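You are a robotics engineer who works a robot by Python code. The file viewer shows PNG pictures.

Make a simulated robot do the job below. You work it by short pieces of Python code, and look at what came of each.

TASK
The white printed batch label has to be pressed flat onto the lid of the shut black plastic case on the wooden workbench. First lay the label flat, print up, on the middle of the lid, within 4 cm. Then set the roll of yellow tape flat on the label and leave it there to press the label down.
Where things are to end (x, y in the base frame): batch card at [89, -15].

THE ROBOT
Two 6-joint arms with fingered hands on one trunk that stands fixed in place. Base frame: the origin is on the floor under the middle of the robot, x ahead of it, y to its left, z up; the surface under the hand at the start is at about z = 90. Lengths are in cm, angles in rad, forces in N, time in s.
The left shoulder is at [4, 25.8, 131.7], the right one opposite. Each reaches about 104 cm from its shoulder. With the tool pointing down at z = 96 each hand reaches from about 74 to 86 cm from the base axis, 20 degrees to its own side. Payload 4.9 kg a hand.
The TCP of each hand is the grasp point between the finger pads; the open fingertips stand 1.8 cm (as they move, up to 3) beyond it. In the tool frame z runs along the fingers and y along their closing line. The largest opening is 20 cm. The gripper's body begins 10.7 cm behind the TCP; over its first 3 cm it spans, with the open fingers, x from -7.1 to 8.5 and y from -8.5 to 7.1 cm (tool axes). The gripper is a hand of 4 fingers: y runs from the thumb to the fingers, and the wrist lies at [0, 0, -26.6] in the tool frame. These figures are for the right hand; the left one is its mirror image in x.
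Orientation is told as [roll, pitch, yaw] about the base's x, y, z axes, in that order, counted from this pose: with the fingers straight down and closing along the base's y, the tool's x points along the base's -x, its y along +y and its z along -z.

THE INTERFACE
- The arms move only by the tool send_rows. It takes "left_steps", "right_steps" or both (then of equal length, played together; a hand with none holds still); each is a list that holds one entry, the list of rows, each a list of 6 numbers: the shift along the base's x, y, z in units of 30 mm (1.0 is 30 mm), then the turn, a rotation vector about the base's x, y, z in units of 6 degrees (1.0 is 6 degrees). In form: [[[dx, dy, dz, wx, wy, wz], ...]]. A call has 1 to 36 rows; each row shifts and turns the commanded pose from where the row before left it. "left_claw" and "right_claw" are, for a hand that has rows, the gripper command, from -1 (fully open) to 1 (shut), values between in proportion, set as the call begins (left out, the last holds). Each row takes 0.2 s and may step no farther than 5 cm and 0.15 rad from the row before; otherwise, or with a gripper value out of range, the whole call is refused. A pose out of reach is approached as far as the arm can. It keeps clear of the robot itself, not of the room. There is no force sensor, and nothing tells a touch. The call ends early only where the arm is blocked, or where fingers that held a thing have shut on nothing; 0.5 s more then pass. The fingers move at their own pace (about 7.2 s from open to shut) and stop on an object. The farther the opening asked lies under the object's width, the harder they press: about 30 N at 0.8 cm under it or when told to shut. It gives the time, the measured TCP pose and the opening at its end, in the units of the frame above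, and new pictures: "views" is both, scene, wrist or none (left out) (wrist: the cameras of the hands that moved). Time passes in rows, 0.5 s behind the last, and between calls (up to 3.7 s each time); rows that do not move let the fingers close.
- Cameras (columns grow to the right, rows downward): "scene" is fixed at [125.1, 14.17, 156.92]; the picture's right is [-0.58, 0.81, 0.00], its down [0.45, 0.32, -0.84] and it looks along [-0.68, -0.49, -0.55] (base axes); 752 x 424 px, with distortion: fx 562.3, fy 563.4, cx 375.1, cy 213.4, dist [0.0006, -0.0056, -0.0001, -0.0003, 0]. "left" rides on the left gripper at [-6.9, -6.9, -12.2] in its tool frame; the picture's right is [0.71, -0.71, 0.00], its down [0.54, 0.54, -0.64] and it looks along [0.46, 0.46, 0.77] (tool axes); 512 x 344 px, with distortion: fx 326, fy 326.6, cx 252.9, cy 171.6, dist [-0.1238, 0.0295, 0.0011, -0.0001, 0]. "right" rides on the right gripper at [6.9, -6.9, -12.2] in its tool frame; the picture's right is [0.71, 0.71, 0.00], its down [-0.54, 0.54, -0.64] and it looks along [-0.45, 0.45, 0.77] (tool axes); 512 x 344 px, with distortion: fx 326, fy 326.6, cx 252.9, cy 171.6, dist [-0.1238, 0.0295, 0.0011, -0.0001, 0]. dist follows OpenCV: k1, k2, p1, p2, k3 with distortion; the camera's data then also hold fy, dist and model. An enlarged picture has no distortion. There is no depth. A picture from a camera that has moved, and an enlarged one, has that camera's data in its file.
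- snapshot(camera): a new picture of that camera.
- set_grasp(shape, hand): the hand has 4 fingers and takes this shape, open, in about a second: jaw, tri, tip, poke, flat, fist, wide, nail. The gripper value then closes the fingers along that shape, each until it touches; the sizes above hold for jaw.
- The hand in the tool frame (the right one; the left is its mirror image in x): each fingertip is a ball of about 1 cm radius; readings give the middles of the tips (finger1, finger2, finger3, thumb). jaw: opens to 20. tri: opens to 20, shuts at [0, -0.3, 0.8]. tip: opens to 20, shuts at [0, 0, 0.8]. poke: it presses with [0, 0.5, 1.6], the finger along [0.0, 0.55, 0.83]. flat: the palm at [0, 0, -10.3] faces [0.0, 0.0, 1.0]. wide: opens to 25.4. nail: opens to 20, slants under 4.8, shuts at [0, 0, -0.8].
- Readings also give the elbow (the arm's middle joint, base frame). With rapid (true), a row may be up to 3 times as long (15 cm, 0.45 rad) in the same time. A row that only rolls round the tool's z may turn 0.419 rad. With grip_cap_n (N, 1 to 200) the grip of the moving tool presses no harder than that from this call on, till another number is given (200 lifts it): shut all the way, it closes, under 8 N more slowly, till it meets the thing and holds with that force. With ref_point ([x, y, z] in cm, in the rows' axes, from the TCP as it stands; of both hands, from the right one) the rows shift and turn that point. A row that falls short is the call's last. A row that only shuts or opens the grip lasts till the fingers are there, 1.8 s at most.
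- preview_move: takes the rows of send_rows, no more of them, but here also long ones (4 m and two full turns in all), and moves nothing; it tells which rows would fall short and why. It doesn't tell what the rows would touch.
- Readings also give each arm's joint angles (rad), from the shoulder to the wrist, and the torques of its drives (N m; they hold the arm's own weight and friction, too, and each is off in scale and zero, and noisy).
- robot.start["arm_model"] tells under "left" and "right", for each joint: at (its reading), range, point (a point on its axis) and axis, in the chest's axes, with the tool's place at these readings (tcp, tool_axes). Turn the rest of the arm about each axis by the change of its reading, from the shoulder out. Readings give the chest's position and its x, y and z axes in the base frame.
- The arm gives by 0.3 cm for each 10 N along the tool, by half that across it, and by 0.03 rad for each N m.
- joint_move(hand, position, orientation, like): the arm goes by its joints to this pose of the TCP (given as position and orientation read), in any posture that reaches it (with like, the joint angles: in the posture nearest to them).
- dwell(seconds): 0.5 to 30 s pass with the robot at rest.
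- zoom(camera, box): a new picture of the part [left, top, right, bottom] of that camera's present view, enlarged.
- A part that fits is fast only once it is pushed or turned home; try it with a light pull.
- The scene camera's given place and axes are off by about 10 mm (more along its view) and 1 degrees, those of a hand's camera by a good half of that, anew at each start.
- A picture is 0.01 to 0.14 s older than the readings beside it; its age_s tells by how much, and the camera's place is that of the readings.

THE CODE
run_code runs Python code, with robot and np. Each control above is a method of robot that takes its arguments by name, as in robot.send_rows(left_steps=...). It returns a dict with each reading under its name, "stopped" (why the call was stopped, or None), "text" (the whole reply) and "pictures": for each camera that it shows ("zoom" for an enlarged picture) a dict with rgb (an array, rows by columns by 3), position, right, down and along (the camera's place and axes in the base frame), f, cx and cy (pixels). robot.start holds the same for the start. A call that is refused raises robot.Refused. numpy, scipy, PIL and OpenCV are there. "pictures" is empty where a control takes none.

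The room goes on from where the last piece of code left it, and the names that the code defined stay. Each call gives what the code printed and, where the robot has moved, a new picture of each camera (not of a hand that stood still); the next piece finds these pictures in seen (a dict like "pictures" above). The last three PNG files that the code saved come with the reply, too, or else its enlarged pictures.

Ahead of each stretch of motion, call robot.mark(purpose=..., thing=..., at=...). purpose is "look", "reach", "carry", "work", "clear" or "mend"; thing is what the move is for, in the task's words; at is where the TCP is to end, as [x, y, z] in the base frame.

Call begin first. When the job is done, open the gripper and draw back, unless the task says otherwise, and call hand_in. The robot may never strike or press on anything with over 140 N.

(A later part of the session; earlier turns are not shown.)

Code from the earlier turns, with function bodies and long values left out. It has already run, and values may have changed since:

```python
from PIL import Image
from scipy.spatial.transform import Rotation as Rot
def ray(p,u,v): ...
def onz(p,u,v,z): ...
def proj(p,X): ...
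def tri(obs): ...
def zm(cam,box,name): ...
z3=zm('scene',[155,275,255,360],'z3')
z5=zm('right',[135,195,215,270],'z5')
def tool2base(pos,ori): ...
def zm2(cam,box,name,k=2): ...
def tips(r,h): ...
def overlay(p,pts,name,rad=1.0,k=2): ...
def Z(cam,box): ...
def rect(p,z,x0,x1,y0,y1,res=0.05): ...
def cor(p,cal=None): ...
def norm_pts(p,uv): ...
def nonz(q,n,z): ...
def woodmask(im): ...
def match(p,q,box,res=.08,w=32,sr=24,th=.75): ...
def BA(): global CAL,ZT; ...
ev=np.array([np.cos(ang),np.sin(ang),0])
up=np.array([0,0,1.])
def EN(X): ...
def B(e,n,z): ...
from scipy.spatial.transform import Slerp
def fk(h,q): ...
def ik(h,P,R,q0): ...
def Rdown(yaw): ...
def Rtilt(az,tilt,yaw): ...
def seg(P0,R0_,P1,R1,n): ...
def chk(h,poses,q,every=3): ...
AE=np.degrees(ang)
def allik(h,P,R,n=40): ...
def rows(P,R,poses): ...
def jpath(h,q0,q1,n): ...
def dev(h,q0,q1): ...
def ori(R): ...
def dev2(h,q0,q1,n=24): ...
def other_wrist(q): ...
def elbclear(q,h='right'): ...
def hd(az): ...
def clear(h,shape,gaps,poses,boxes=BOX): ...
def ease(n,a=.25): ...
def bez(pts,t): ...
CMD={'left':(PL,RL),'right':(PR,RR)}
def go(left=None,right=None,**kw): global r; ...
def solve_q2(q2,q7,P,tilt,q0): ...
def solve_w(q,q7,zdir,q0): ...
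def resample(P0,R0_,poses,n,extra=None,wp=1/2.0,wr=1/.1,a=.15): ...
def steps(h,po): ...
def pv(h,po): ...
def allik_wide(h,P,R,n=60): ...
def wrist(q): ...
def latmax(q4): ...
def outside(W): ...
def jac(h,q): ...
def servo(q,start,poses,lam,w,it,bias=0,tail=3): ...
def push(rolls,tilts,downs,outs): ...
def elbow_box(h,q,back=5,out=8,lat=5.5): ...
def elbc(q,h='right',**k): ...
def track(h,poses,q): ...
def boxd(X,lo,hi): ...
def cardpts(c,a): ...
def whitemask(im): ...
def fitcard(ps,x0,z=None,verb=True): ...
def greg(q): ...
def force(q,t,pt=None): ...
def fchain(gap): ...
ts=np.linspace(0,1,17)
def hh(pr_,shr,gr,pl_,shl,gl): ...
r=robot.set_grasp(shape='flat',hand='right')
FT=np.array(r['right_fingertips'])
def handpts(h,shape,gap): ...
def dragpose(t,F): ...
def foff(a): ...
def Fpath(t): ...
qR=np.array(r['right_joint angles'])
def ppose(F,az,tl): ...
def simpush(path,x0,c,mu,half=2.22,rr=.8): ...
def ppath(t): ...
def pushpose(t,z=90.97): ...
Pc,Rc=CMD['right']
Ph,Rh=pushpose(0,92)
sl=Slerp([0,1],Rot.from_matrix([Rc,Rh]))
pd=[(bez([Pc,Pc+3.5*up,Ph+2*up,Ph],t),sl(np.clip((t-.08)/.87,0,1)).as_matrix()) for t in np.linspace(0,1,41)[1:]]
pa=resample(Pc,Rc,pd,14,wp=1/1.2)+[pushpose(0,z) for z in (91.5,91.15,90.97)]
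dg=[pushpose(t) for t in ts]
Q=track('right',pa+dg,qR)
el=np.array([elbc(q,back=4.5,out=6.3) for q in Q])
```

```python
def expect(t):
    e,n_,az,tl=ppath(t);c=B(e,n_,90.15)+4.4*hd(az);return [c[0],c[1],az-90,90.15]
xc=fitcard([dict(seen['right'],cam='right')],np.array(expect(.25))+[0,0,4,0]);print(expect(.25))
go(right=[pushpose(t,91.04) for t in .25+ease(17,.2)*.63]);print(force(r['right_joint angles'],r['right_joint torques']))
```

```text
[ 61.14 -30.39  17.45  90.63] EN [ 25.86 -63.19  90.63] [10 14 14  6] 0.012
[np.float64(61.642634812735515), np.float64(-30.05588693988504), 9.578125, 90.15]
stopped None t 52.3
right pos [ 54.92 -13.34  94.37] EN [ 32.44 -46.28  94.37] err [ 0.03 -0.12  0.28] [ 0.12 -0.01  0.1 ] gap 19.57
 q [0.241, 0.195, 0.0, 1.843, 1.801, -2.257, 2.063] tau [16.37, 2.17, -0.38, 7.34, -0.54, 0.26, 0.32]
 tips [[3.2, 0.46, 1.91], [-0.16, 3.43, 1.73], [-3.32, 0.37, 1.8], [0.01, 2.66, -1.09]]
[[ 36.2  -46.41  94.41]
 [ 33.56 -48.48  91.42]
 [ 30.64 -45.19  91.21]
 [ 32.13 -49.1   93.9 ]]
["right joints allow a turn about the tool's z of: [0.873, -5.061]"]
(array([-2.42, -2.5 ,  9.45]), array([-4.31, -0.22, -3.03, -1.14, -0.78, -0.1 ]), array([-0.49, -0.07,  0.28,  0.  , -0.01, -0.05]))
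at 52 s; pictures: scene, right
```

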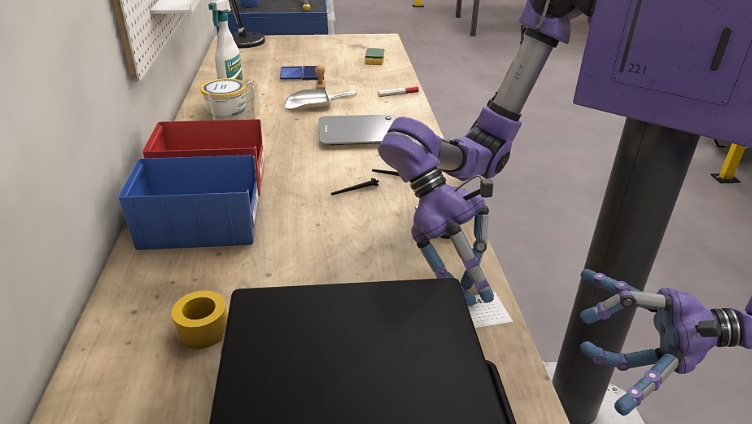

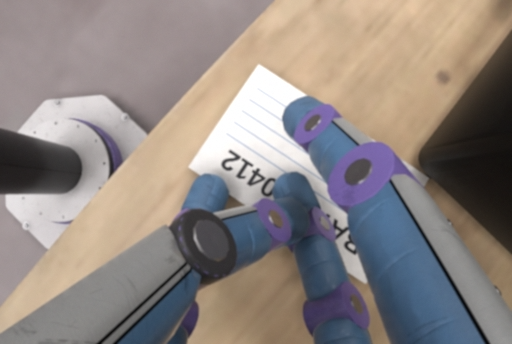

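```python
R11p=dict(seen['right'],cam='right');q_=cor(R11p)
K=np.array([onz(q_,u,v,90.15) for u,v in [(258,64),(188.5,167),(428,180),(365,283)]]);print(EN(K),np.linalg.norm(K[0]-K[1]),np.linalg.norm(K[0]-K[2]))
print('edge',EN([onz(q_,u,v,90) for u,v in [(274,0),(148,135),(47,250)]]))
print('case corner',EN(onz(q_,420,155,90)))
d=K[2]-K[0];a=np.degrees(np.arctan2(d[1],d[0]));c=(K[0]+K[1])/2+6.35*hd(a)
xc=fitcard([R11p],[c[0],c[1],a,90.15],z=90.15);print(xc[2]-AE)
L2p=dict(robot.snapshot(camera='left')['pictures']['left'],cam='left')
Image.fromarray(L2p['rgb']).resize((1024,688),Image.BICUBIC).save('l2.png')
Image.fromarray(R11p['rgb']).resize((1024,688),Image.BICUBIC).save('r11.png')
w=zm2('scene',[420,260,560,350],'s1')
```

```text
[[ 38.31 -41.92  90.15]
 [ 30.81 -43.04  90.15]
 [ 40.01 -54.57  90.15]
 [ 32.62 -55.55  90.15]] 7.5840744136529805 12.769927053311461
edge [[ 42.34 -39.75  90.  ]
 [ 30.59 -39.86  90.  ]
 [ 21.24 -39.86  90.  ]]
case corner [ 40.93 -53.23  90.  ]
[ 58.81 -13.18 -40.51  90.15] EN [ 35.47 -48.72  90.15] [ 0  8 14  3] 0.007
-81.82505817790522
s1 2630.0 -161.7 -217.4
at 52 s; pictures: l2.png, r11.png, s1.png
```

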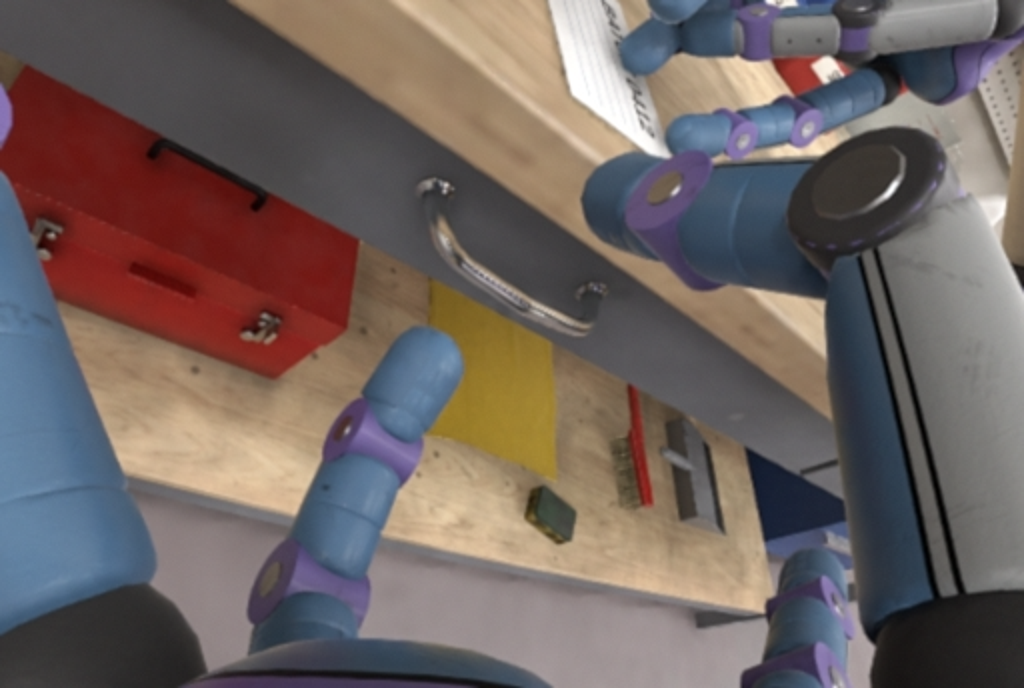

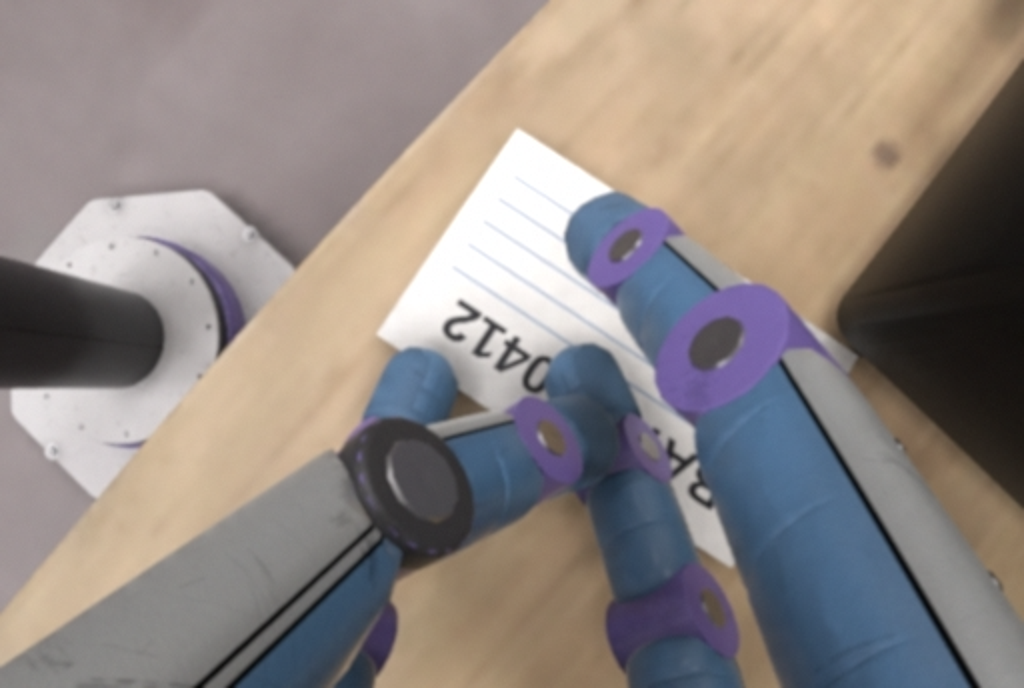

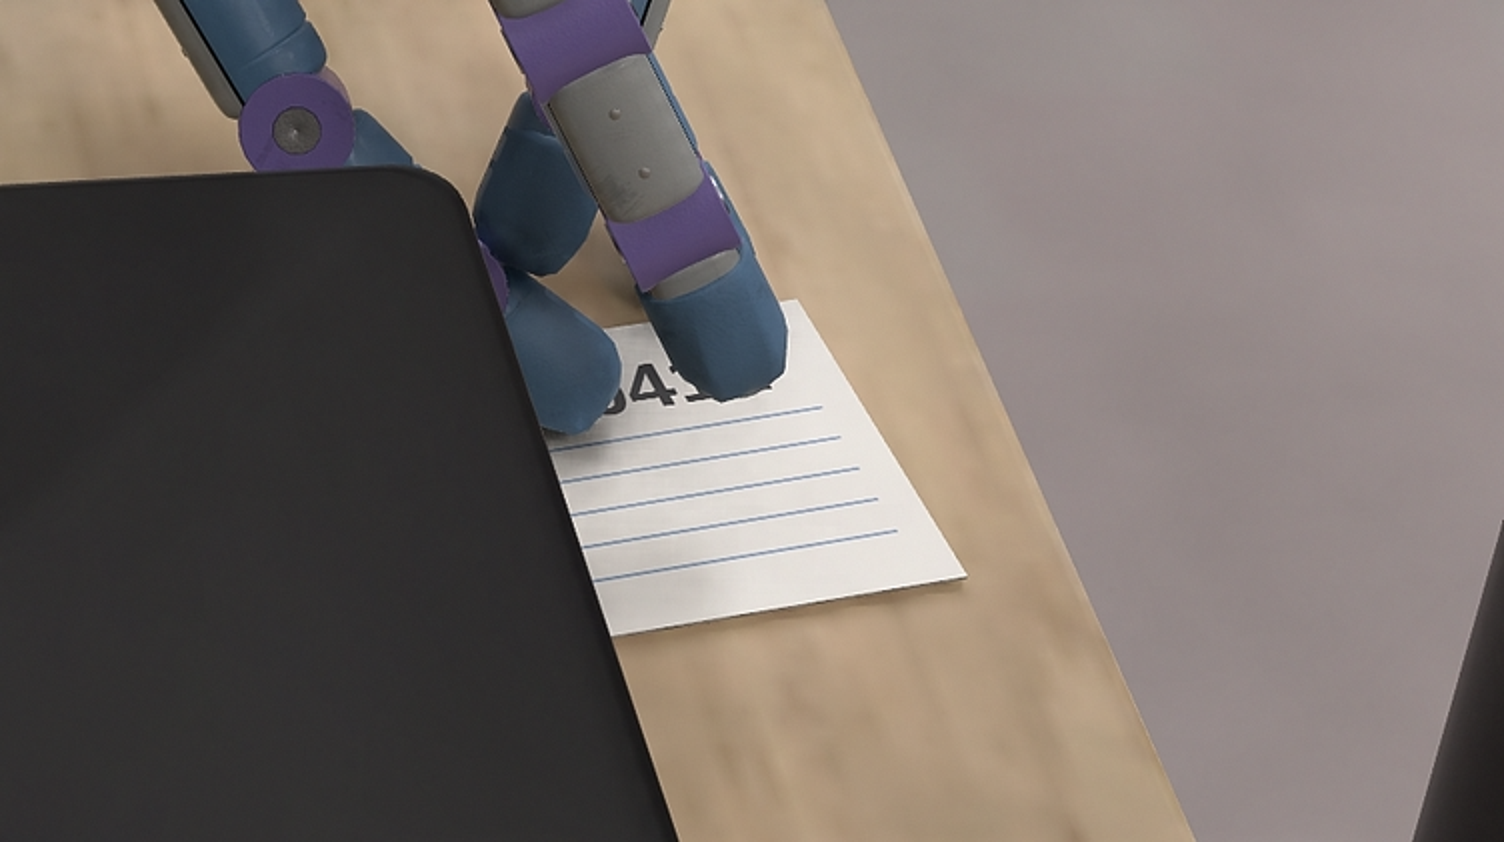

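```python
for mu in (0,.05,.1):
    path=[(e,n_,az-AE) for e,n_,az,tl in map(ppath,np.linspace(.25,.8,140))]
    o=simpush(path,[25.86,-63.19,np.radians(17.45-AE)],4,mu);print('replay',mu,o[-1,:2],np.degrees(o[-1,2]))
x0=np.array([*EN([xc[0],xc[1],0])[:2],np.radians(xc[2]-AE)])
vv=-np.array([np.cos(x0[2]),np.sin(x0[2])]);uu=np.array([vv[1],-vv[0]]);corner=x0[:2]-6.35*vv-3.81*uu;print(corner)
def cmid(az,rr=.82):
    h=np.radians(az-AE);d=4.44*np.array([np.sin(h),-np.cos(h)]);du,dv=d@uu,d@vv
    return corner+(-rr+du/2)*uu+(-rr-dv/2)*vv
def cpath(t):
    p=bez([m0+[-.55,-.85],m0+[-.2,1.0],m0+[dx*.3,dy*.6],m0+[dx,dy]],t);return p[0],p[1],az0+(az1-az0)*t,42
for az0,az1,dx,dy in ((92,80,0,8),(92,80,1,8),(85,75,0,8),(85,75,1,8),(85,68,1,8.5),(80,68,1.5,8.5)):
    m0=cmid(az0);print(az0,az1,dx,dy,m0)
    path=[(e,n_,az-AE) for e,n_,az,tl in map(cpath,np.linspace(0,1,100))]
    for c_,mu in((4,0),(4,.1),(4,.4),(7,.05)):
        o=simpush(path,x0,c_,mu);x=o[-1]
        pen=max(max([p[0] for p in EN(cardpts(B(x[0],x[1],91),np.degrees(x[2])+AE)) if p[1]<-53.2]+[0]) for x in o)
        print('   ',c_,mu,x[:2],round(np.degrees(x[2])+180),'max e by case',round(pen,2))
```

```text
replay 0 [ 37.09 -49.64] -63.48939918835043
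replay 0.05 [ 36.59 -48.47] -56.681781215653224
replay 0.1 [ 35.89 -47.43] -49.440294064835165
[ 32.6  -55.55]
92 80 0 8 [ 33.16 -54.64]
    4 0 [ 37.04 -41.55] 80 max e by case 40.14
    4 0.1 [ 36.95 -41.51] 81 max e by case 40.14
    4 0.4 [ 36.82 -41.32] 87 max e by case 40.25
    7 0.05 [ 36.49 -41.28] 88 max e by case 40.14
92 80 1 8 [ 33.16 -54.64]
    4 0 [ 37.59 -41.33] 87 max e by case 40.14
    4 0.1 [ 37.75 -41.41] 84 max e by case 40.14
    4 0.4 [ 37.21 -41.14] 93 max e by case 40.31
    7 0.05 [ 37.28 -41.18] 92 max e by case 40.14
85 75 0 8 [ 32.93 -54.5 ]
    4 0 [ 37.29 -41.8 ] 74 max e by case 40.14
    4 0.1 [ 37.1  -41.67] 78 max e by case 40.14
    4 0.4 [ 37.26 -41.51] 84 max e by case 40.27
    7 0.05 [ 36.52 -41.33] 86 max e by case 40.14
85 75 1 8 [ 32.93 -54.5 ]
    4 0 [ 37.88 -41.55] 81 max e by case 40.14
    4 0.1 [ 37.69 -41.44] 84 max e by case 40.14
    4 0.4 [ 37.37 -41.14] 92 max e by case 40.33
    7 0.05 [ 37.4  -41.26] 88 max e by case 40.14
85 68 1 8.5 [ 32.93 -54.5 ]
    4 0 [ 38.28 -41.43] 77 max e by case 40.14
    4 0.1 [ 38.21 -41.38] 78 max e by case 40.14
    4 0.4 [ 37.75 -41.01] 86 max e by case 40.3
    7 0.05 [ 37.75 -41.  ] 86 max e by case 40.14
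80 68 1.5 8.5 [ 32.75 -54.42]
    4 0 [ 38.63 -41.37] 76 max e by case 40.14
    4 0.1 [ 38.41 -41.2 ] 80 max e by case 40.14
    4 0.4 [ 37.93 -40.74] 90 max e by case 40.34
    7 0.05 [ 38.09 -40.94] 86 max e by case 40.14
at 52 s; pictures: none, as the robot has not moved
```

```python
az0,az1,dx,dy=85,70,1,8.2;m0=cmid(az0)
def cpose(t,z=91.04):
    e,n_,az,tl=cpath(t);return ppose(B(e,n_,z),az,tl)
qR=np.array(r['right_joint angles']);Pc,Rc=CMD['right'];Ph,Rh=cpose(0,91.5)
sl=Slerp([0,1],Rot.from_matrix([Rc,Rh]))
pd=[(bez([Pc,Pc+2.6*up-.4*ev,Ph+2*up,Ph],t),sl(t).as_matrix()) for t in np.linspace(0,1,41)[1:]]
pa=resample(Pc,Rc,pd,10,wp=1/1.2)+[cpose(0,z) for z in (91.15,91.04)]
dg=[cpose(t) for t in ease(9,.2)*.85]
Q=track('right',pa+dg,qR);el=np.array([elbc(q,back=4.5,out=6.3) for q in Q]);print(el)
print([round(min((FT@R.T+P)[:,2]),1) for P,R in pa])
c=clear('right','flat',0,pa+dg);v=pv('right',pa+dg+[cpose(1)]);print(c,v,steps('right',pa+dg))
if v.startswith('every') and c['case'][0]>1.2 and el.min()>.3:
    robot.mark(purpose='mend',thing='white printed batch label',at=cpose(1)[0].tolist())
    go(right=pa+dg);print(force(r['right_joint angles'],r['right_joint torques']))
```

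```text
[0.46 0.69 0.93 1.21 1.29 1.41 1.67 1.81 2.09 2.12 2.09 2.08 1.98 1.88
 1.59 1.33 1.09 0.82 0.5  0.88 1.09]
[np.float64(91.5), np.float64(92.3), np.float64(92.7), np.float64(92.9), np.float64(93.0), np.float64(93.0), np.float64(92.8), np.float64(92.5), np.float64(91.9), np.float64(91.5), np.float64(91.1), np.float64(91.0)]
{'bench': (0.02, 11), 'case': (2.13, 15), 'handle': (10.32, 20), 'bin': (16.44, 11), 'castor': (6.9, 0), 'pin': (8.5, 0)} every row is in reach (np.float64(1.16), np.float64(0.029))
stopped None t 57.0
right pos [ 56.74 -13.08  94.23] EN [ 33.98 -47.28  94.23] err [-0.02 -0.02  0.16] [-0.3  -0.04 -0.12] gap 19.57
 q [0.227, 0.15, 0.0, 1.887, 1.618, -2.178, 2.129] tau [17.86, 1.65, -0.31, 8.74, 0.28, 0.32, 0.42]
 tips [[3.2, 0.46, 1.91], [-0.16, 3.43, 1.73], [-2.97, 0.32, 1.9], [-0.05, 2.8, -1.23]]
[[ 37.67 -48.02  94.16]
 [ 34.63 -49.7   91.31]
 [ 32.62 -46.02  91.22]
 [ 33.07 -50.18  93.86]]
["right joints allow a turn about the tool's z of: [0.873, -5.061]"]
(array([ 1.82, -0.53,  4.  ]), array([-2.59,  0.21, -1.78, -0.2 , -0.69, -0.  ]), array([ 0.28,  0.06, -0.14,  0.05, -0.04, -0.07]))
at 57 s; pictures: scene, right
```

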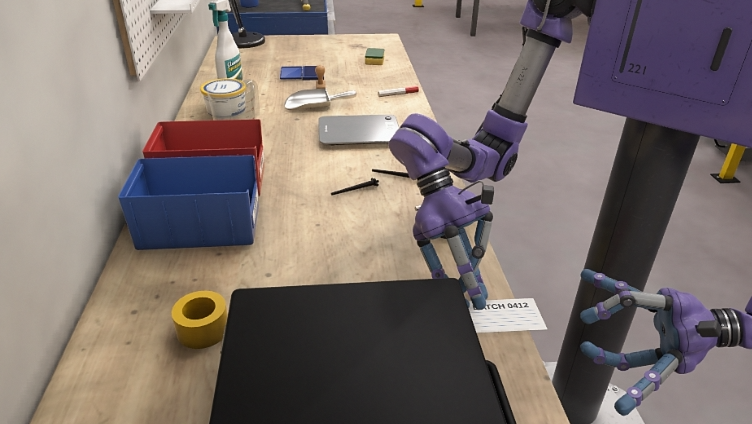

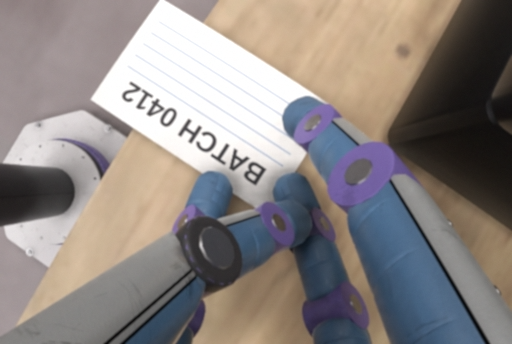

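```python
R12p=dict(seen['right'],cam='right');q_=cor(R12p)
K=np.array([onz(q_,u,v,90.15) for u,v in [(91,98),(161,-1),(257,209)]]);print(EN(K),np.linalg.norm(K[0]-K[1]),np.linalg.norm(K[0]-K[2]))
print('edge',EN([onz(q_,u,v,90) for u,v in [(219,0),(128,135),(60,250)]]))
print('case corner',EN(onz(q_,388,135,90)))
L3p=dict(robot.snapshot(camera='left')['pictures']['left'],cam='left')
Image.fromarray(L3p['rgb']).resize((1024,688),Image.BICUBIC).save('l2.png')
s2=zm2('scene',[450,275,570,350],'s1');s2['cam']='scene'
```

```text
[[ 32.98 -36.7   90.15]
 [ 40.42 -36.84  90.15]
 [ 32.73 -48.68  90.15]] 7.438922784717059 11.984049372504522
edge [[ 42.32 -39.87  90.  ]
 [ 32.32 -39.85  90.  ]
 [ 24.22 -39.98  90.  ]]
case corner [ 40.78 -53.13  90.  ]
s1 3155.5 -381.3 -344.9
at 57 s; pictures: l2.png, s1.png
```

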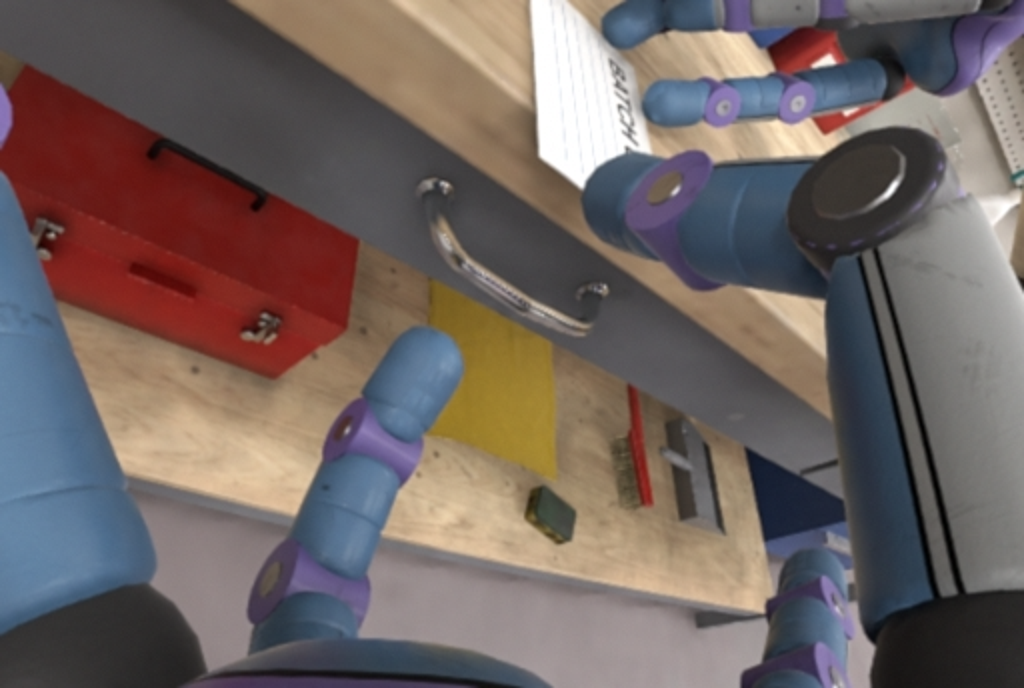

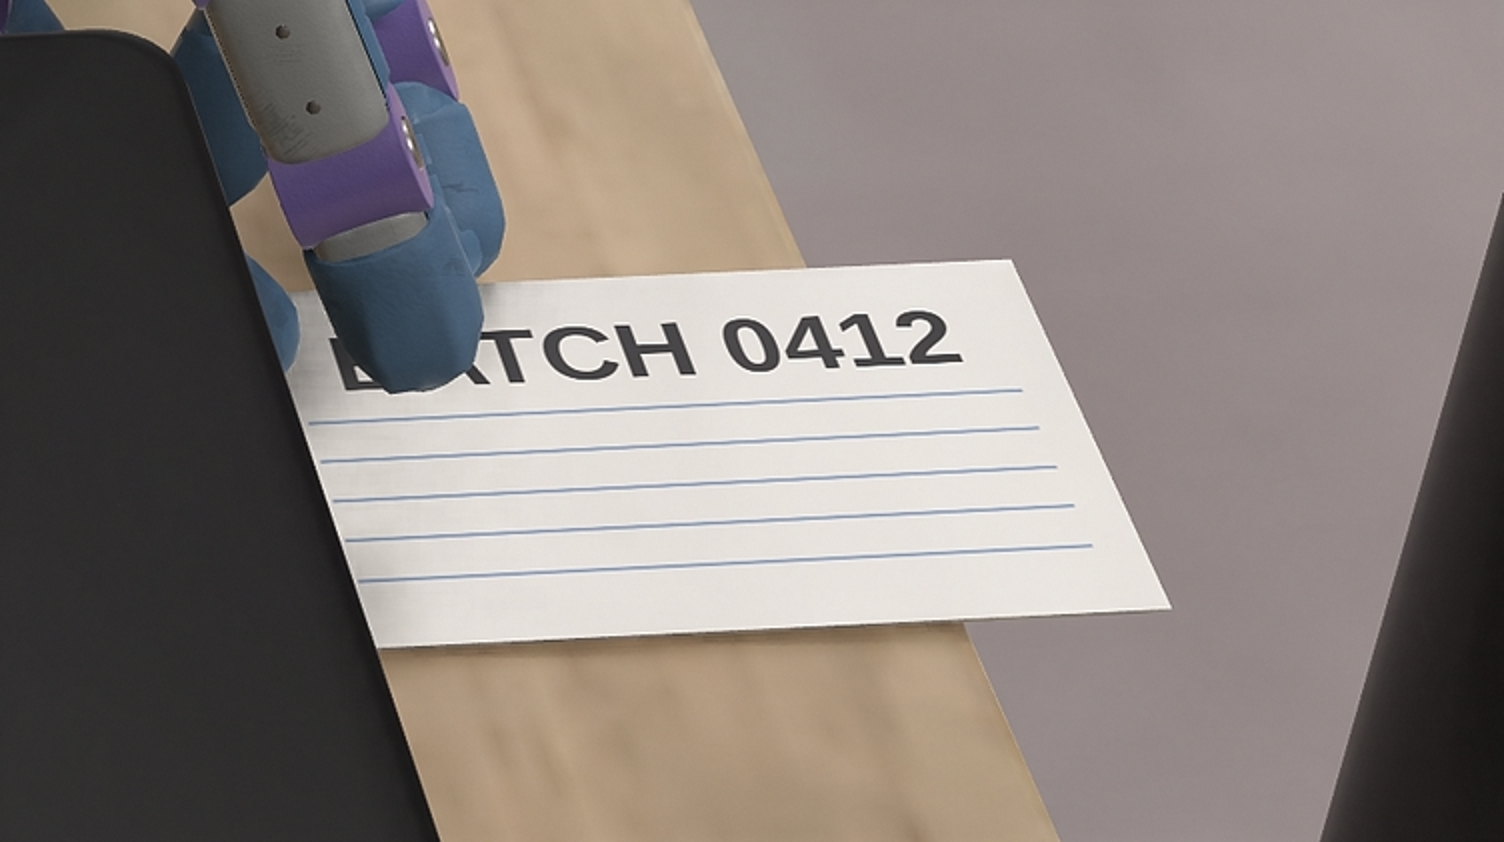

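```python
robot.mark(purpose='work',thing='white printed batch label',at=cpose(1)[0].tolist())
po=[cpose(t,90.97) for t in (.88,.94,1.0)];po=[(p+ev*k,R) for (p,R),k in zip(po,(.05,.15,.25))]
go(right=po);print(force(r['right_joint angles'],r['right_joint torques']))
qL=np.array(r['left_joint angles']);Pl,Rl=CMD['left']
for e_,az,tl in ((37.3,-62,84),(37.3,-64,84),(37.3,-66,84),(37.3,-62,90),(38,-62,84),(38,-60,88),(37.3,-68,80)):
    Rp=Rtilt(az,tl,az+90);Pp=B(e_,-37.4,90.3)-.8*Rp[:,2]
    po=seg(Pl,Rl,Pp,Rp,8);q=track('left',po,qL)[-1]
    print(e_,az,tl,q,EN(Pp+Rp@[-14.6,0,-1.4]),clear('left','tip',5,po)['bench'],pv('left',po+seg(Pp,Rp,Pp+3*up,Rp,2)))
```

```text
stopped None t 58.1
right pos [ 56.08 -11.66  94.33] EN [ 34.42 -45.78  94.33] err [-0.13 -0.1   0.33] [-0.37  0.01  0.1 ] gap 19.57
 q [0.204, 0.093, 0.0, 1.925, 1.552, -2.185, 2.157] tau [16.12, -1.18, -0.39, 7.79, 0.12, 0.31, 0.43]
 tips [[3.2, 0.46, 1.91], [-0.18, 3.58, 1.89], [-3.1, 0.38, 1.89], [0.04, 2.74, -1.18]]
[[ 38.08 -46.64  94.26]
 [ 35.05 -48.3   91.22]
 [ 32.99 -44.49  91.23]
 [ 33.51 -48.6   94.  ]]
["right joints allow a turn about the tool's z of: [0.873, -5.061]"]
(array([ 0.5 , -2.45,  7.26]), array([-3.78, -1.38, -2.79, -0.34, -0.71,  0.01]), array([ 0.22, -1.07,  0.12,  0.  , -0.06, -0.04]))
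37.3 -62 84 [-0.2  -0.17  0.    1.81  1.65 -1.33  2.04] [ 52.01 -38.63  90.53] (0.39, 7) left hand would fall short: row 9, 10 (row 9: the arm would meet the robot's body; short by 1.4 cm and 0.0 rad; no clear posture reaches the last pose from here; it does with the tool turned by [-0.227, -0.122, 0.0] rad about the base axes)
37.3 -64 84 [-0.17 -0.15  0.    1.79  1.68 -1.37  2.05] [ 51.96 -39.15  90.53] (-0.06, 7) left hand would fall short: row 10 (row 10: the arm would meet the robot's body; short by 0.7 cm and 0.0 rad; no clear posture reaches the last pose from here; it does with the tool turned by [-0.227, -0.122, 0.0] rad about the base axes)
37.3 -66 84 [-0.15 -0.13  0.    1.77  1.71 -1.4   2.06] [ 51.89 -39.66  90.53] (-0.41, 7) every row is in reach
37.3 -62 90 [-0.19 -0.15  0.    1.73  1.8  -1.3   1.9 ] [ 52.01 -38.62  90.3 ] (0.34, 7) left hand would fall short: row 10 (row 10: the arm would meet the robot's body; short by 0.6 cm and 0.0 rad; no clear posture reaches the last pose from here; it does with the tool turned by [-0.227, -0.122, 0.0] rad about the base axes)
38 -62 84 [-0.18 -0.15  0.    1.79  1.66 -1.32  2.04] [ 52.71 -38.63  90.53] (0.39, 7) left hand would fall short: row 10 (row 10: the arm would meet the robot's body; short by 1.1 cm and 0.0 rad; no clear posture reaches the last pose from here; it does with the tool turned by [-0.227, -0.122, 0.0] rad about the base axes)
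38 -60 88 [-0.2  -0.16  0.    1.76  1.74 -1.27  1.93] [ 52.75 -38.11  90.38] (0.85, 7) left hand would fall short: row 9, 10 (row 9: the arm would meet the robot's body; short by 0.6 cm and 0.0 rad; no clear posture reaches the last pose from here; it does with the tool turned by [-0.227, -0.14, 0.0] rad about the base axes)
37.3 -68 80 [-0.12 -0.13  0.    1.79  1.64 -1.47  2.16] [ 51.79 -40.18  90.68] (-0.34, 7) every row is in reach
at 58 s; pictures: scene, right
```

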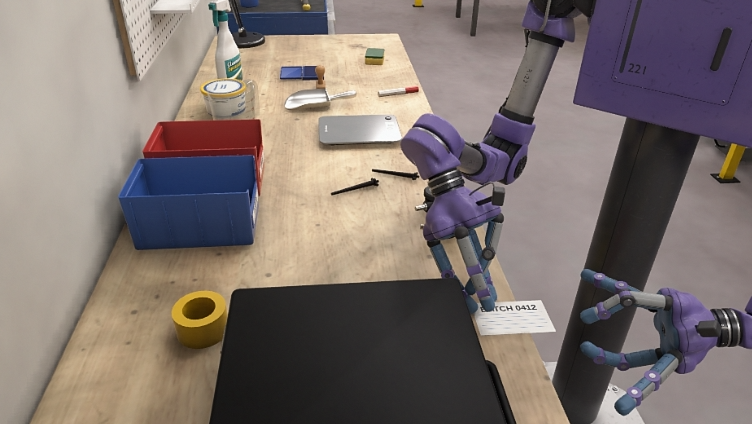

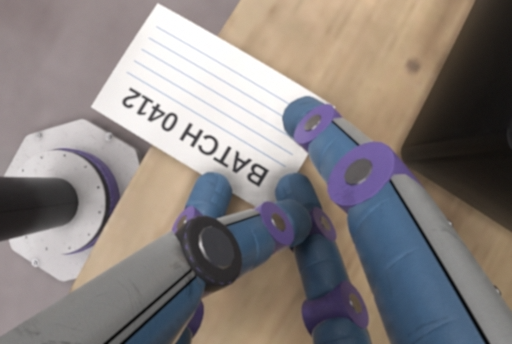

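```python
R13p=dict(seen['right'],cam='right');q_=cor(R13p)
K=np.array([onz(q_,u,v,90.15) for u,v in [(91,106),(158,3.5)]]);print(EN(K),np.linalg.norm(K[0]-K[1]))
S1=dict(seen['scene'],cam='scene');print(EN([onz(cor(S1),u,v,90.15) for u,v in [(541,300),(556,331)]]))
qR=np.array(r['right_joint angles']);Pc,Rc=CMD['right']
Rp=Rtilt(-69,82,21)@Rot.from_euler('z',2,degrees=True).as_matrix();Pp=B(37.5,-37.3,91.5)-.8*Rp[:,2]
pl=resample(Pl,Rl,seg(Pl,Rl,Pp,Rp,8),10)
print(EN(Pp+Rp@[-14.6,0,-1.4]),EN(Pp+Rp@[0,3.5,.8]),[clear('left','tip',5,[p])['bench'][0] for p in pl],pv('left',pl),track('left',pl,qL)[-1])
X,e=tri([(cor(z3),345,164.5),(cor(z5),245.5,213.5)]);print('tape',X,EN(X),e);TP=X
for tl in (23,24,25,26):
    Rg=Rtilt(-14,tl,121);Pg=np.array([TP[0],TP[1],92.95])-.8*Rg[:,2]
    print(tl,ik('right',Pg,Rg,[1.12,0.24,0,0.48,0.48,-1.36,2.77]),clear('right','jaw',[12,10,8.2],[(Pg+.6*up,Rg),(Pg+.3*up,Rg),(Pg,Rg)]),(np.array([[5.2,0,.8],[-5.2,0,.8]])@Rg.T+Pg)[:,2])
Ra=Rtilt(-8,30,127);Pa=B(28,-86,106)
sl=Slerp([0,1],Rot.from_matrix([Rc,Ra]))
pd=[(bez([Pc,Pc+B(-3,-3,7),B(27,-65,106),Pa],t),sl(t**1.4).as_matrix()) for t in np.linspace(0,1,41)[1:]]
pr=resample(Pc,Rc,pd,22)
Q=track('right',pr,qR);print(np.array([elbc(q,back=4.5,out=6.3) for q in Q]),Q[:,1],Q[:,5],Q[:,6])
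print(clear('right','flat',0,pr),clear('right','jaw',20,pr[-1:]),steps('right',pr),pv('right',pr),min(hh(a,'flat',0,b,'tip',5) for a,b in zip(pr,pl)))
```

```text
[[ 33.65 -35.55  90.15]
 [ 41.14 -35.69  90.15]] 7.499728260726254
[[ 33.38 -35.41  90.15]
 [ 40.9  -35.45  90.15]]
[ 51.92 -40.39  92.31] [ 37.78 -36.89  88.04] [6.86, 5.91, 4.97, 4.05, 3.18, 2.37, 1.69, 1.26, 1.22, 1.29] every row is in reach [-0.11 -0.12  0.    1.79  1.7  -1.48  2.12]
tape [ 88.64 -46.49  94.73] [ 35.89 -93.44  94.73] [0.01, 0.01]
23 (array([ 1.3 ,  0.24,  0.  ,  0.17,  0.41, -1.26,  2.72]), np.float64(0.20527294321618383)) {'bench': (0.54, 2), 'case': (1.55, 0), 'handle': (31.0, 0), 'bin': (11.1, 0), 'castor': (35.86, 2), 'pin': (33.37, 2)} [94.39 91.51]
24 (array([ 1.23,  0.24,  0.  ,  0.29,  0.44, -1.31,  2.74]), np.float64(5.128755016564054e-14)) {'bench': (0.48, 2), 'case': (1.55, 0), 'handle': (30.97, 0), 'bin': (11.06, 0), 'castor': (35.63, 2), 'pin': (33.13, 2)} [94.45 91.45]
25 (array([ 1.17,  0.24,  0.  ,  0.41,  0.46, -1.36,  2.76]), np.float64(1.0937604631398516e-13)) {'bench': (0.43, 2), 'case': (1.54, 0), 'handle': (30.94, 0), 'bin': (11.03, 0), 'castor': (35.41, 2), 'pin': (32.89, 2)} [94.5 91.4]
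26 (array([ 1.13,  0.24,  0.  ,  0.48,  0.48, -1.37,  2.78]), np.float64(8.666460312656653e-12)) {'bench': (0.37, 2), 'case': (1.54, 0), 'handle': (30.91, 0), 'bin': (11.0, 0), 'castor': (35.06, 2), 'pin': (32.66, 2)} [94.56 91.34]
IK short [ 72.21 -39.92 105.72] 0.3769384374790045
IK short [ 73.72 -41.67 105.86] 0.7839663721286874
IK short [ 75.26 -43.4  105.94] 1.1119721930314073
IK short [ 76.58 -44.82 105.99] 1.3312831798710594
IK short [ 77.44 -45.72 106.  ] 1.444913032840424
IK short [ 77.81 -46.11 106.  ] 1.4897735230126758
[ 1.96  1.42  0.84  0.28  0.66  0.45  0.44  0.7   1.41  2.09  2.74  3.34
  3.92  4.49  5.08  5.73  6.44  7.28  8.31  9.34 10.09 10.44] [0.1  0.13 0.17 0.23 0.28 0.33 0.37 0.41 0.44 0.46 0.48 0.49 0.49 0.49
 0.48 0.47 0.46 0.45 0.43 0.41 0.41 0.4 ] [-2.17 -2.17 -2.16 -2.14 -2.12 -2.09 -2.07 -2.05 -2.04 -2.04 -2.04 -2.05
 -2.06 -2.06 -2.07 -2.08 -2.06 -2.04 -2.02 -1.99 -1.98 -1.97] [2.16 2.21 2.29 2.37 2.44 2.51 2.57 2.63 2.69 2.75 2.8  2.85 2.89 2.93
 2.97 3.   3.   3.   3.   3.   3.   3.  ]
{'bench': (0.47, 0), 'case': (3.43, 3), 'handle': (10.14, 0), 'bin': (9.28, 21), 'castor': (7.83, 0), 'pin': (9.37, 0)} {'bench': (10.42, 0), 'case': (6.14, 0), 'handle': (28.98, 0), 'bin': (3.07, 0), 'castor': (28.11, 0), 'pin': (26.0, 0)} (np.float64(2.32), np.float64(0.076)) right hand would fall short: row 18, 20 (row 18: joint 6 at its end (1 is at the shoulder); short by 2.3 cm and 0.087 rad; another posture of the arm reaches the last pose) 13.63999548543865
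at 58 s; pictures: scene
```

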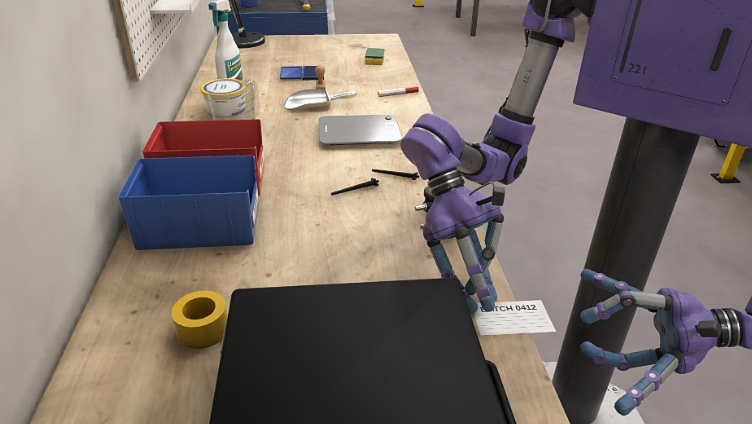

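```python
Pp=B(37.4,-37.55,91.5)-.8*Rp[:,2]
pl=resample(Pl,Rl,seg(Pl,Rl,Pp,Rp,8),10)
Ra=Rtilt(-12,27,-57);Pa=B(31.5,-88.5,108.5)
sl=Slerp([0,1],Rot.from_matrix([Rc,Ra]))
pd=[(bez([Pc,Pc+B(-4,-4,6),B(27,-65,106),Pa],t),sl(t**1.4).as_matrix()) for t in np.linspace(0,1,41)[1:]]
pr=resample(Pc,Rc,pd,23)
Q=track('right',pr,qR);print(np.array([elbc(q,back=4.5,out=6.3) for q in Q]),Q[:,1],Q[:,5],Q[:,6])
c=clear('right','flat',0,pr);v1,v2=pv('right',pr),pv('left',pl)
print(c,clear('right','jaw',20,pr[-1:]),steps('right',pr),v1,v2,clear('left','tip',5,pl))
if v1.startswith('every') and v2.startswith('every') and c['case'][0]>2 and steps('right',pr)[1]<.15:
    robot.mark(purpose='reach',thing='white printed batch label',at=Pp.tolist())
    go(left=pl,right=pr[:10])
```

```text
IK short [ 61.93 -25.23 102.56] 0.20388261725099324
IK short [ 63.19 -26.98 103.29] 0.5808481509888875
IK short [ 64.52 -28.72 103.96] 0.746912426147336
IK short [ 65.93 -30.43 104.57] 0.6710308718047145
IK short [ 67.4  -32.13 105.15] 0.32626507543073086
[ 1.84  1.27  0.26  0.79  1.3   1.63  2.17  3.17  4.11  4.97  5.88  6.87
  7.94  8.96  9.84 10.69 11.54 12.39 13.25 14.15 14.91 15.43 15.67] [0.11 0.13 0.16 0.2  0.22 0.24 0.25 0.26 0.27 0.28 0.29 0.29 0.28 0.28
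 0.28 0.29 0.29 0.29 0.3  0.3  0.31 0.31 0.31] [-2.18 -2.23 -2.3  -2.4  -2.5  -2.6  -2.7  -2.8  -2.86 -2.86 -2.86 -2.86
 -2.86 -2.82 -2.72 -2.62 -2.51 -2.41 -2.3  -2.19 -2.1  -2.05 -2.02] [ 2.15  2.16  2.17  2.17  2.16  2.14  2.12  2.1   2.03  1.91  1.79  1.66
  1.53  1.36  1.14  0.94  0.74  0.55  0.37  0.19  0.06 -0.03 -0.06]
{'bench': (0.4, 0), 'case': (3.85, 3), 'handle': (10.2, 0), 'bin': (15.26, 17), 'castor': (7.83, 0), 'pin': (9.37, 0)} {'bench': (13.26, 0), 'case': (5.52, 0), 'handle': (28.95, 0), 'bin': (7.07, 0), 'castor': (30.98, 0), 'pin': (29.57, 0)} (np.float64(2.4), np.float64(0.103)) right hand would fall short: row 10 (row 10: joint 5 at its end (1 is at the shoulder); short by 1.1 cm and 0.052 rad; another posture of the arm reaches the last pose) every row is in reach {'bench': (1.18, 7), 'case': (11.1, 9), 'handle': (7.28, 9), 'bin': (53.33, 9), 'castor': (17.06, 9), 'pin': (21.17, 9)}
at 58 s; pictures: scene
```

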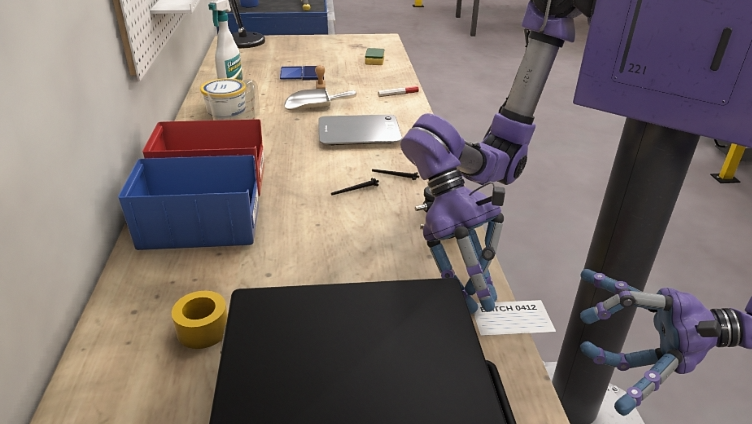

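```python
dR=Rot.from_matrix(Rtilt(70,42,205).T@Rc).as_rotvec()
pd=[]
for t in np.linspace(0,1,41)[1:]:
    u=t**1.3;pd.append((bez([Pc,Pc+B(-4,-4,6),B(27,-65,106),Pa],t),Rtilt(70-82*u,42-15*t**3,205+98*u)@Rot.from_rotvec(dR*(1-t)).as_matrix()))
pr=resample(Pc,Rc,pd,23)
Q=track('right',pr,qR);print(np.array([elbc(q,back=4.5,out=6.3) for q in Q]),Q[:,5])
c=clear('right','flat',0,pr);v1=pv('right',pr)
print(c,steps('right',pr),v1)
if v1.startswith('every') and c['case'][0]>2 and steps('right',pr)[1]<.15:
    robot.mark(purpose='reach',thing='white printed batch label',at=Pp.tolist())
    go(left=pl,right=pr[:10])
    s3=zm2('scene',[460,260,640,380],'s1')
```

```text
[ 1.94  1.41  0.77  0.46  0.37  0.59  0.39  0.05  0.61  1.21  1.77  2.34
  2.94  3.61  4.4   5.35  6.49  7.88  9.55 11.58 13.53 14.99 15.67] [-2.16 -2.15 -2.11 -2.06 -2.02 -1.98 -1.95 -1.94 -1.93 -1.94 -1.95 -1.98
 -2.   -2.03 -2.06 -2.08 -2.1  -2.1  -2.1  -2.08 -2.06 -2.03 -2.02]
{'bench': (0.37, 0), 'case': (3.85, 4), 'handle': (10.19, 0), 'bin': (15.02, 19), 'castor': (7.72, 0), 'pin': (9.26, 0)} (np.float64(2.53), np.float64(0.119)) every row is in reach
stopped None t 60.7
left pos [52.57 -2.85 91.72] EN [ 37.6  -36.85  91.72] err [-0.03 -0.08  0.11] [-0.07 -0.12 -0.1 ] gap 4.98
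 q [-0.106, -0.126, 0.0, 1.777, 1.695, -1.484, 2.115] tau [13.79, -6.28, -0.05, 13.38, 1.95, 0.92, -0.19]
 tips [[-14.62, 0.0, -1.48], [0.03, 3.47, 0.87], [14.57, 0.0, -1.32], [0.02, -3.47, 0.77]]
[[ 51.78 -40.63  92.45]
 [ 37.56 -37.24  88.16]
 [ 24.44 -30.48  91.38]
 [ 37.04 -37.96  95.05]]
right pos [ 62.74 -26.3  103.14] EN [ 29.76 -61.17 103.14] err [0.01 0.06 0.11] [0.19 0.23 0.15] gap 19.57
 q [0.293, 0.457, 0.0, 2.019, 1.431, -1.944, 1.328] tau [19.7, 6.99, -0.67, 9.04, -0.21, 0.84, 0.36]
 tips [[3.2, 0.46, 1.91], [-0.11, 3.68, 1.97], [-3.13, 0.41, 1.9], [0.06, 2.82, -1.06]]
[[ 33.36 -60.16 103.52]
 [ 32.17 -64.58 102.9 ]
 [ 28.92 -63.2  100.18]
 [ 30.08 -63.52 105.01]]
["left joints allow a turn about the tool's z of: [5.061, -0.873]", "right joints allow a turn about the tool's z of: [1.571, -4.189]"]
s1 1973.0 -238.2 -163.4
at 61 s; pictures: scene, right, left, s1.png
```

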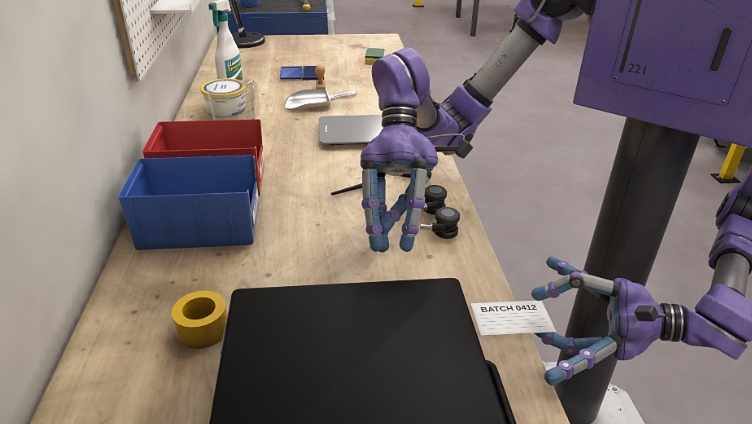

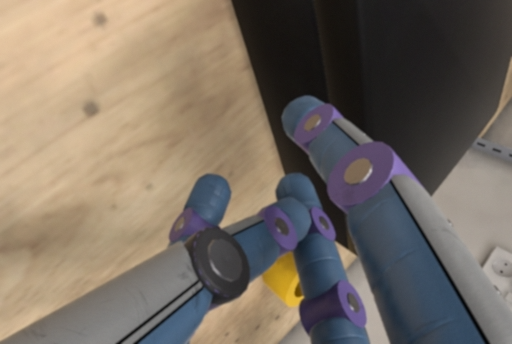

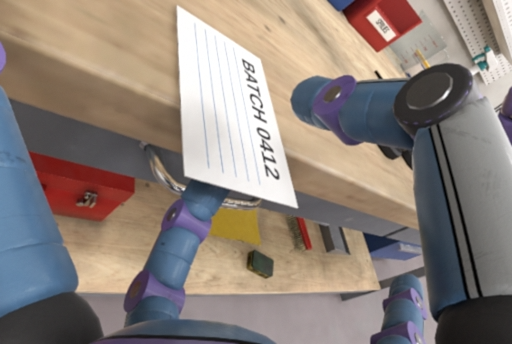

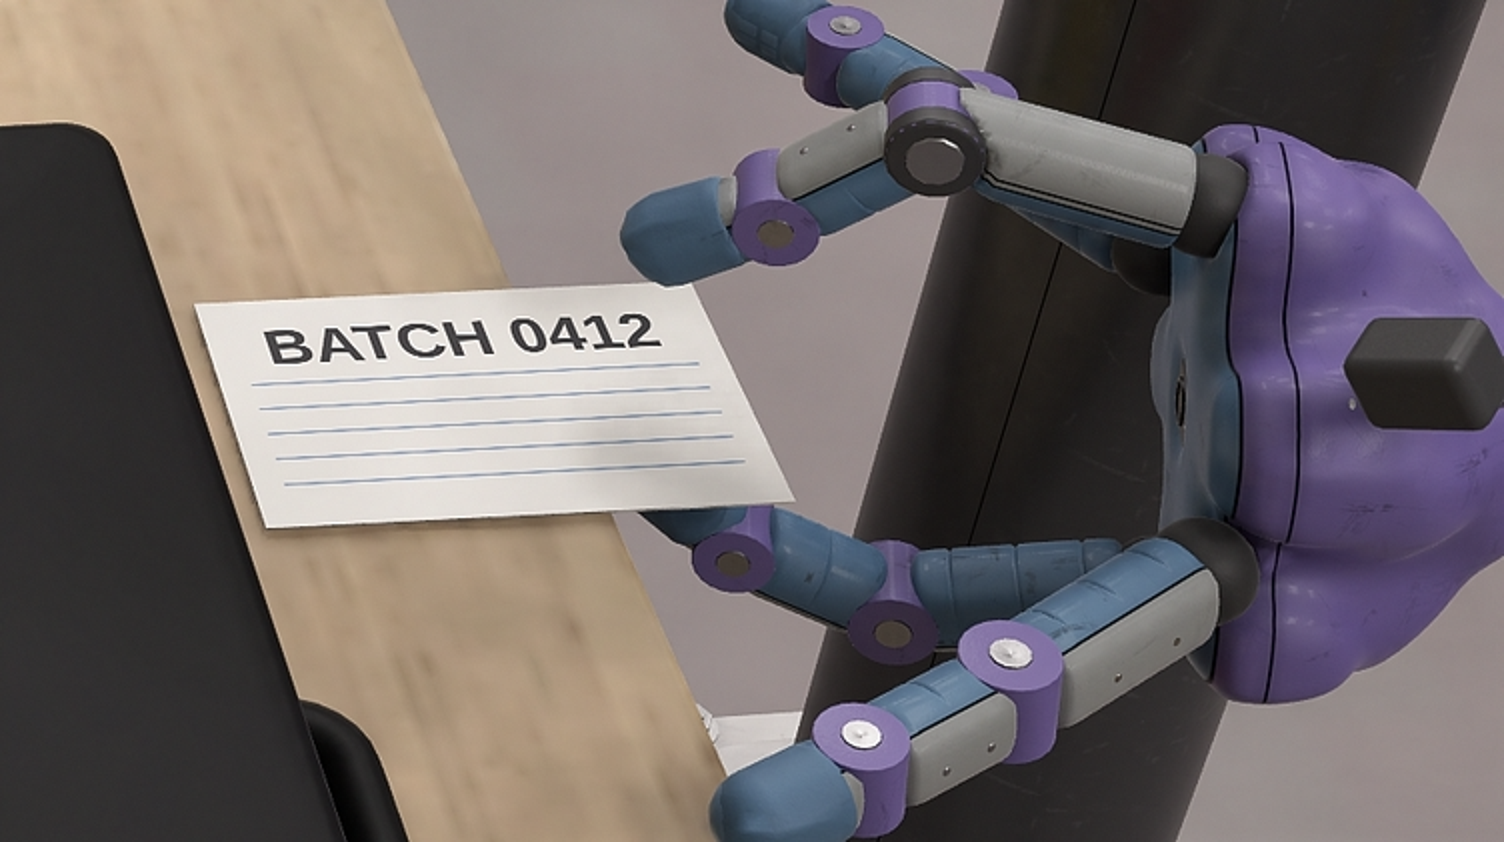

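```python
L4p=dict(seen['left'],cam='left');s3['cam']='scene'
KS=np.array([onz(cor(s3),u/2,v/2,90.15) for u,v in[(195,304),(266,527),(795,501),(693,284)]]);KL=np.array([onz(cor(L4p),u,v,90.15) for u,v in[(259,58),(177,5),(185,176),(297.5,207.5)]])
print(EN(KS),EN(KL))
go(left=[CMD['left']]*13,right=pr[10:],left_claw=1,grip_cap_n=10)
s4=zm2('scene',[460,260,640,380],'s1');s4['cam']='scene'
```

```text
[[ 33.3  -48.04  90.15]
 [ 40.87 -48.15  90.15]
 [ 41.03 -35.46  90.15]
 [ 33.54 -35.34  90.15]] [[ 32.92 -49.1   90.15]
 [ 40.61 -49.22  90.15]
 [ 40.78 -35.94  90.15]
 [ 33.02 -35.88  90.15]]
stopped None t 63.8
left pos [52.56 -2.85 91.71] EN [ 37.6  -36.84  91.71] err [-0.04 -0.08  0.1 ] [-0.07 -0.12 -0.1 ] gap 0.0
 q [-0.106, -0.126, 0.0, 1.778, 1.695, -1.484, 2.115] tau [13.63, -5.54, -0.83, 12.71, 1.95, 0.77, -0.34]
 tips [[-11.94, -0.02, 0.52], [-0.01, 0.99, 0.76], [11.88, -0.03, 0.57], [0.01, -0.72, 0.7]]
[[ 48.58 -41.54  92.09]
 [ 37.42 -37.43  90.63]
 [ 26.29 -33.18  91.23]
 [ 37.29 -37.57  92.33]]
right pos [ 82.19 -45.6  108.51] EN [ 31.63 -88.51 108.51] err [0.1  0.08 0.01] [0.06 0.21 0.03] gap 19.57
 q [0.972, 0.309, 0.0, 1.133, 0.852, -2.025, -0.061] tau [33.39, 4.23, -0.4, 11.02, -0.64, 0.5, 0.41]
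 tips [[3.2, 0.46, 1.91], [-0.07, 3.53, 1.91], [-3.13, 0.41, 1.9], [-0.03, 2.69, -1.05]]
[[ 33.19 -86.27 105.93]
 [ 35.46 -89.56 107.95]
 [ 31.94 -92.14 107.94]
 [ 33.88 -88.38 110.31]]
["left joints allow a turn about the tool's z of: [5.061, -0.873]", "right joints allow a turn about the tool's z of: [2.967, -2.793]"]
s1 1973.0 -238.2 -163.4
at 64 s; pictures: scene, right, left, s1.png
```

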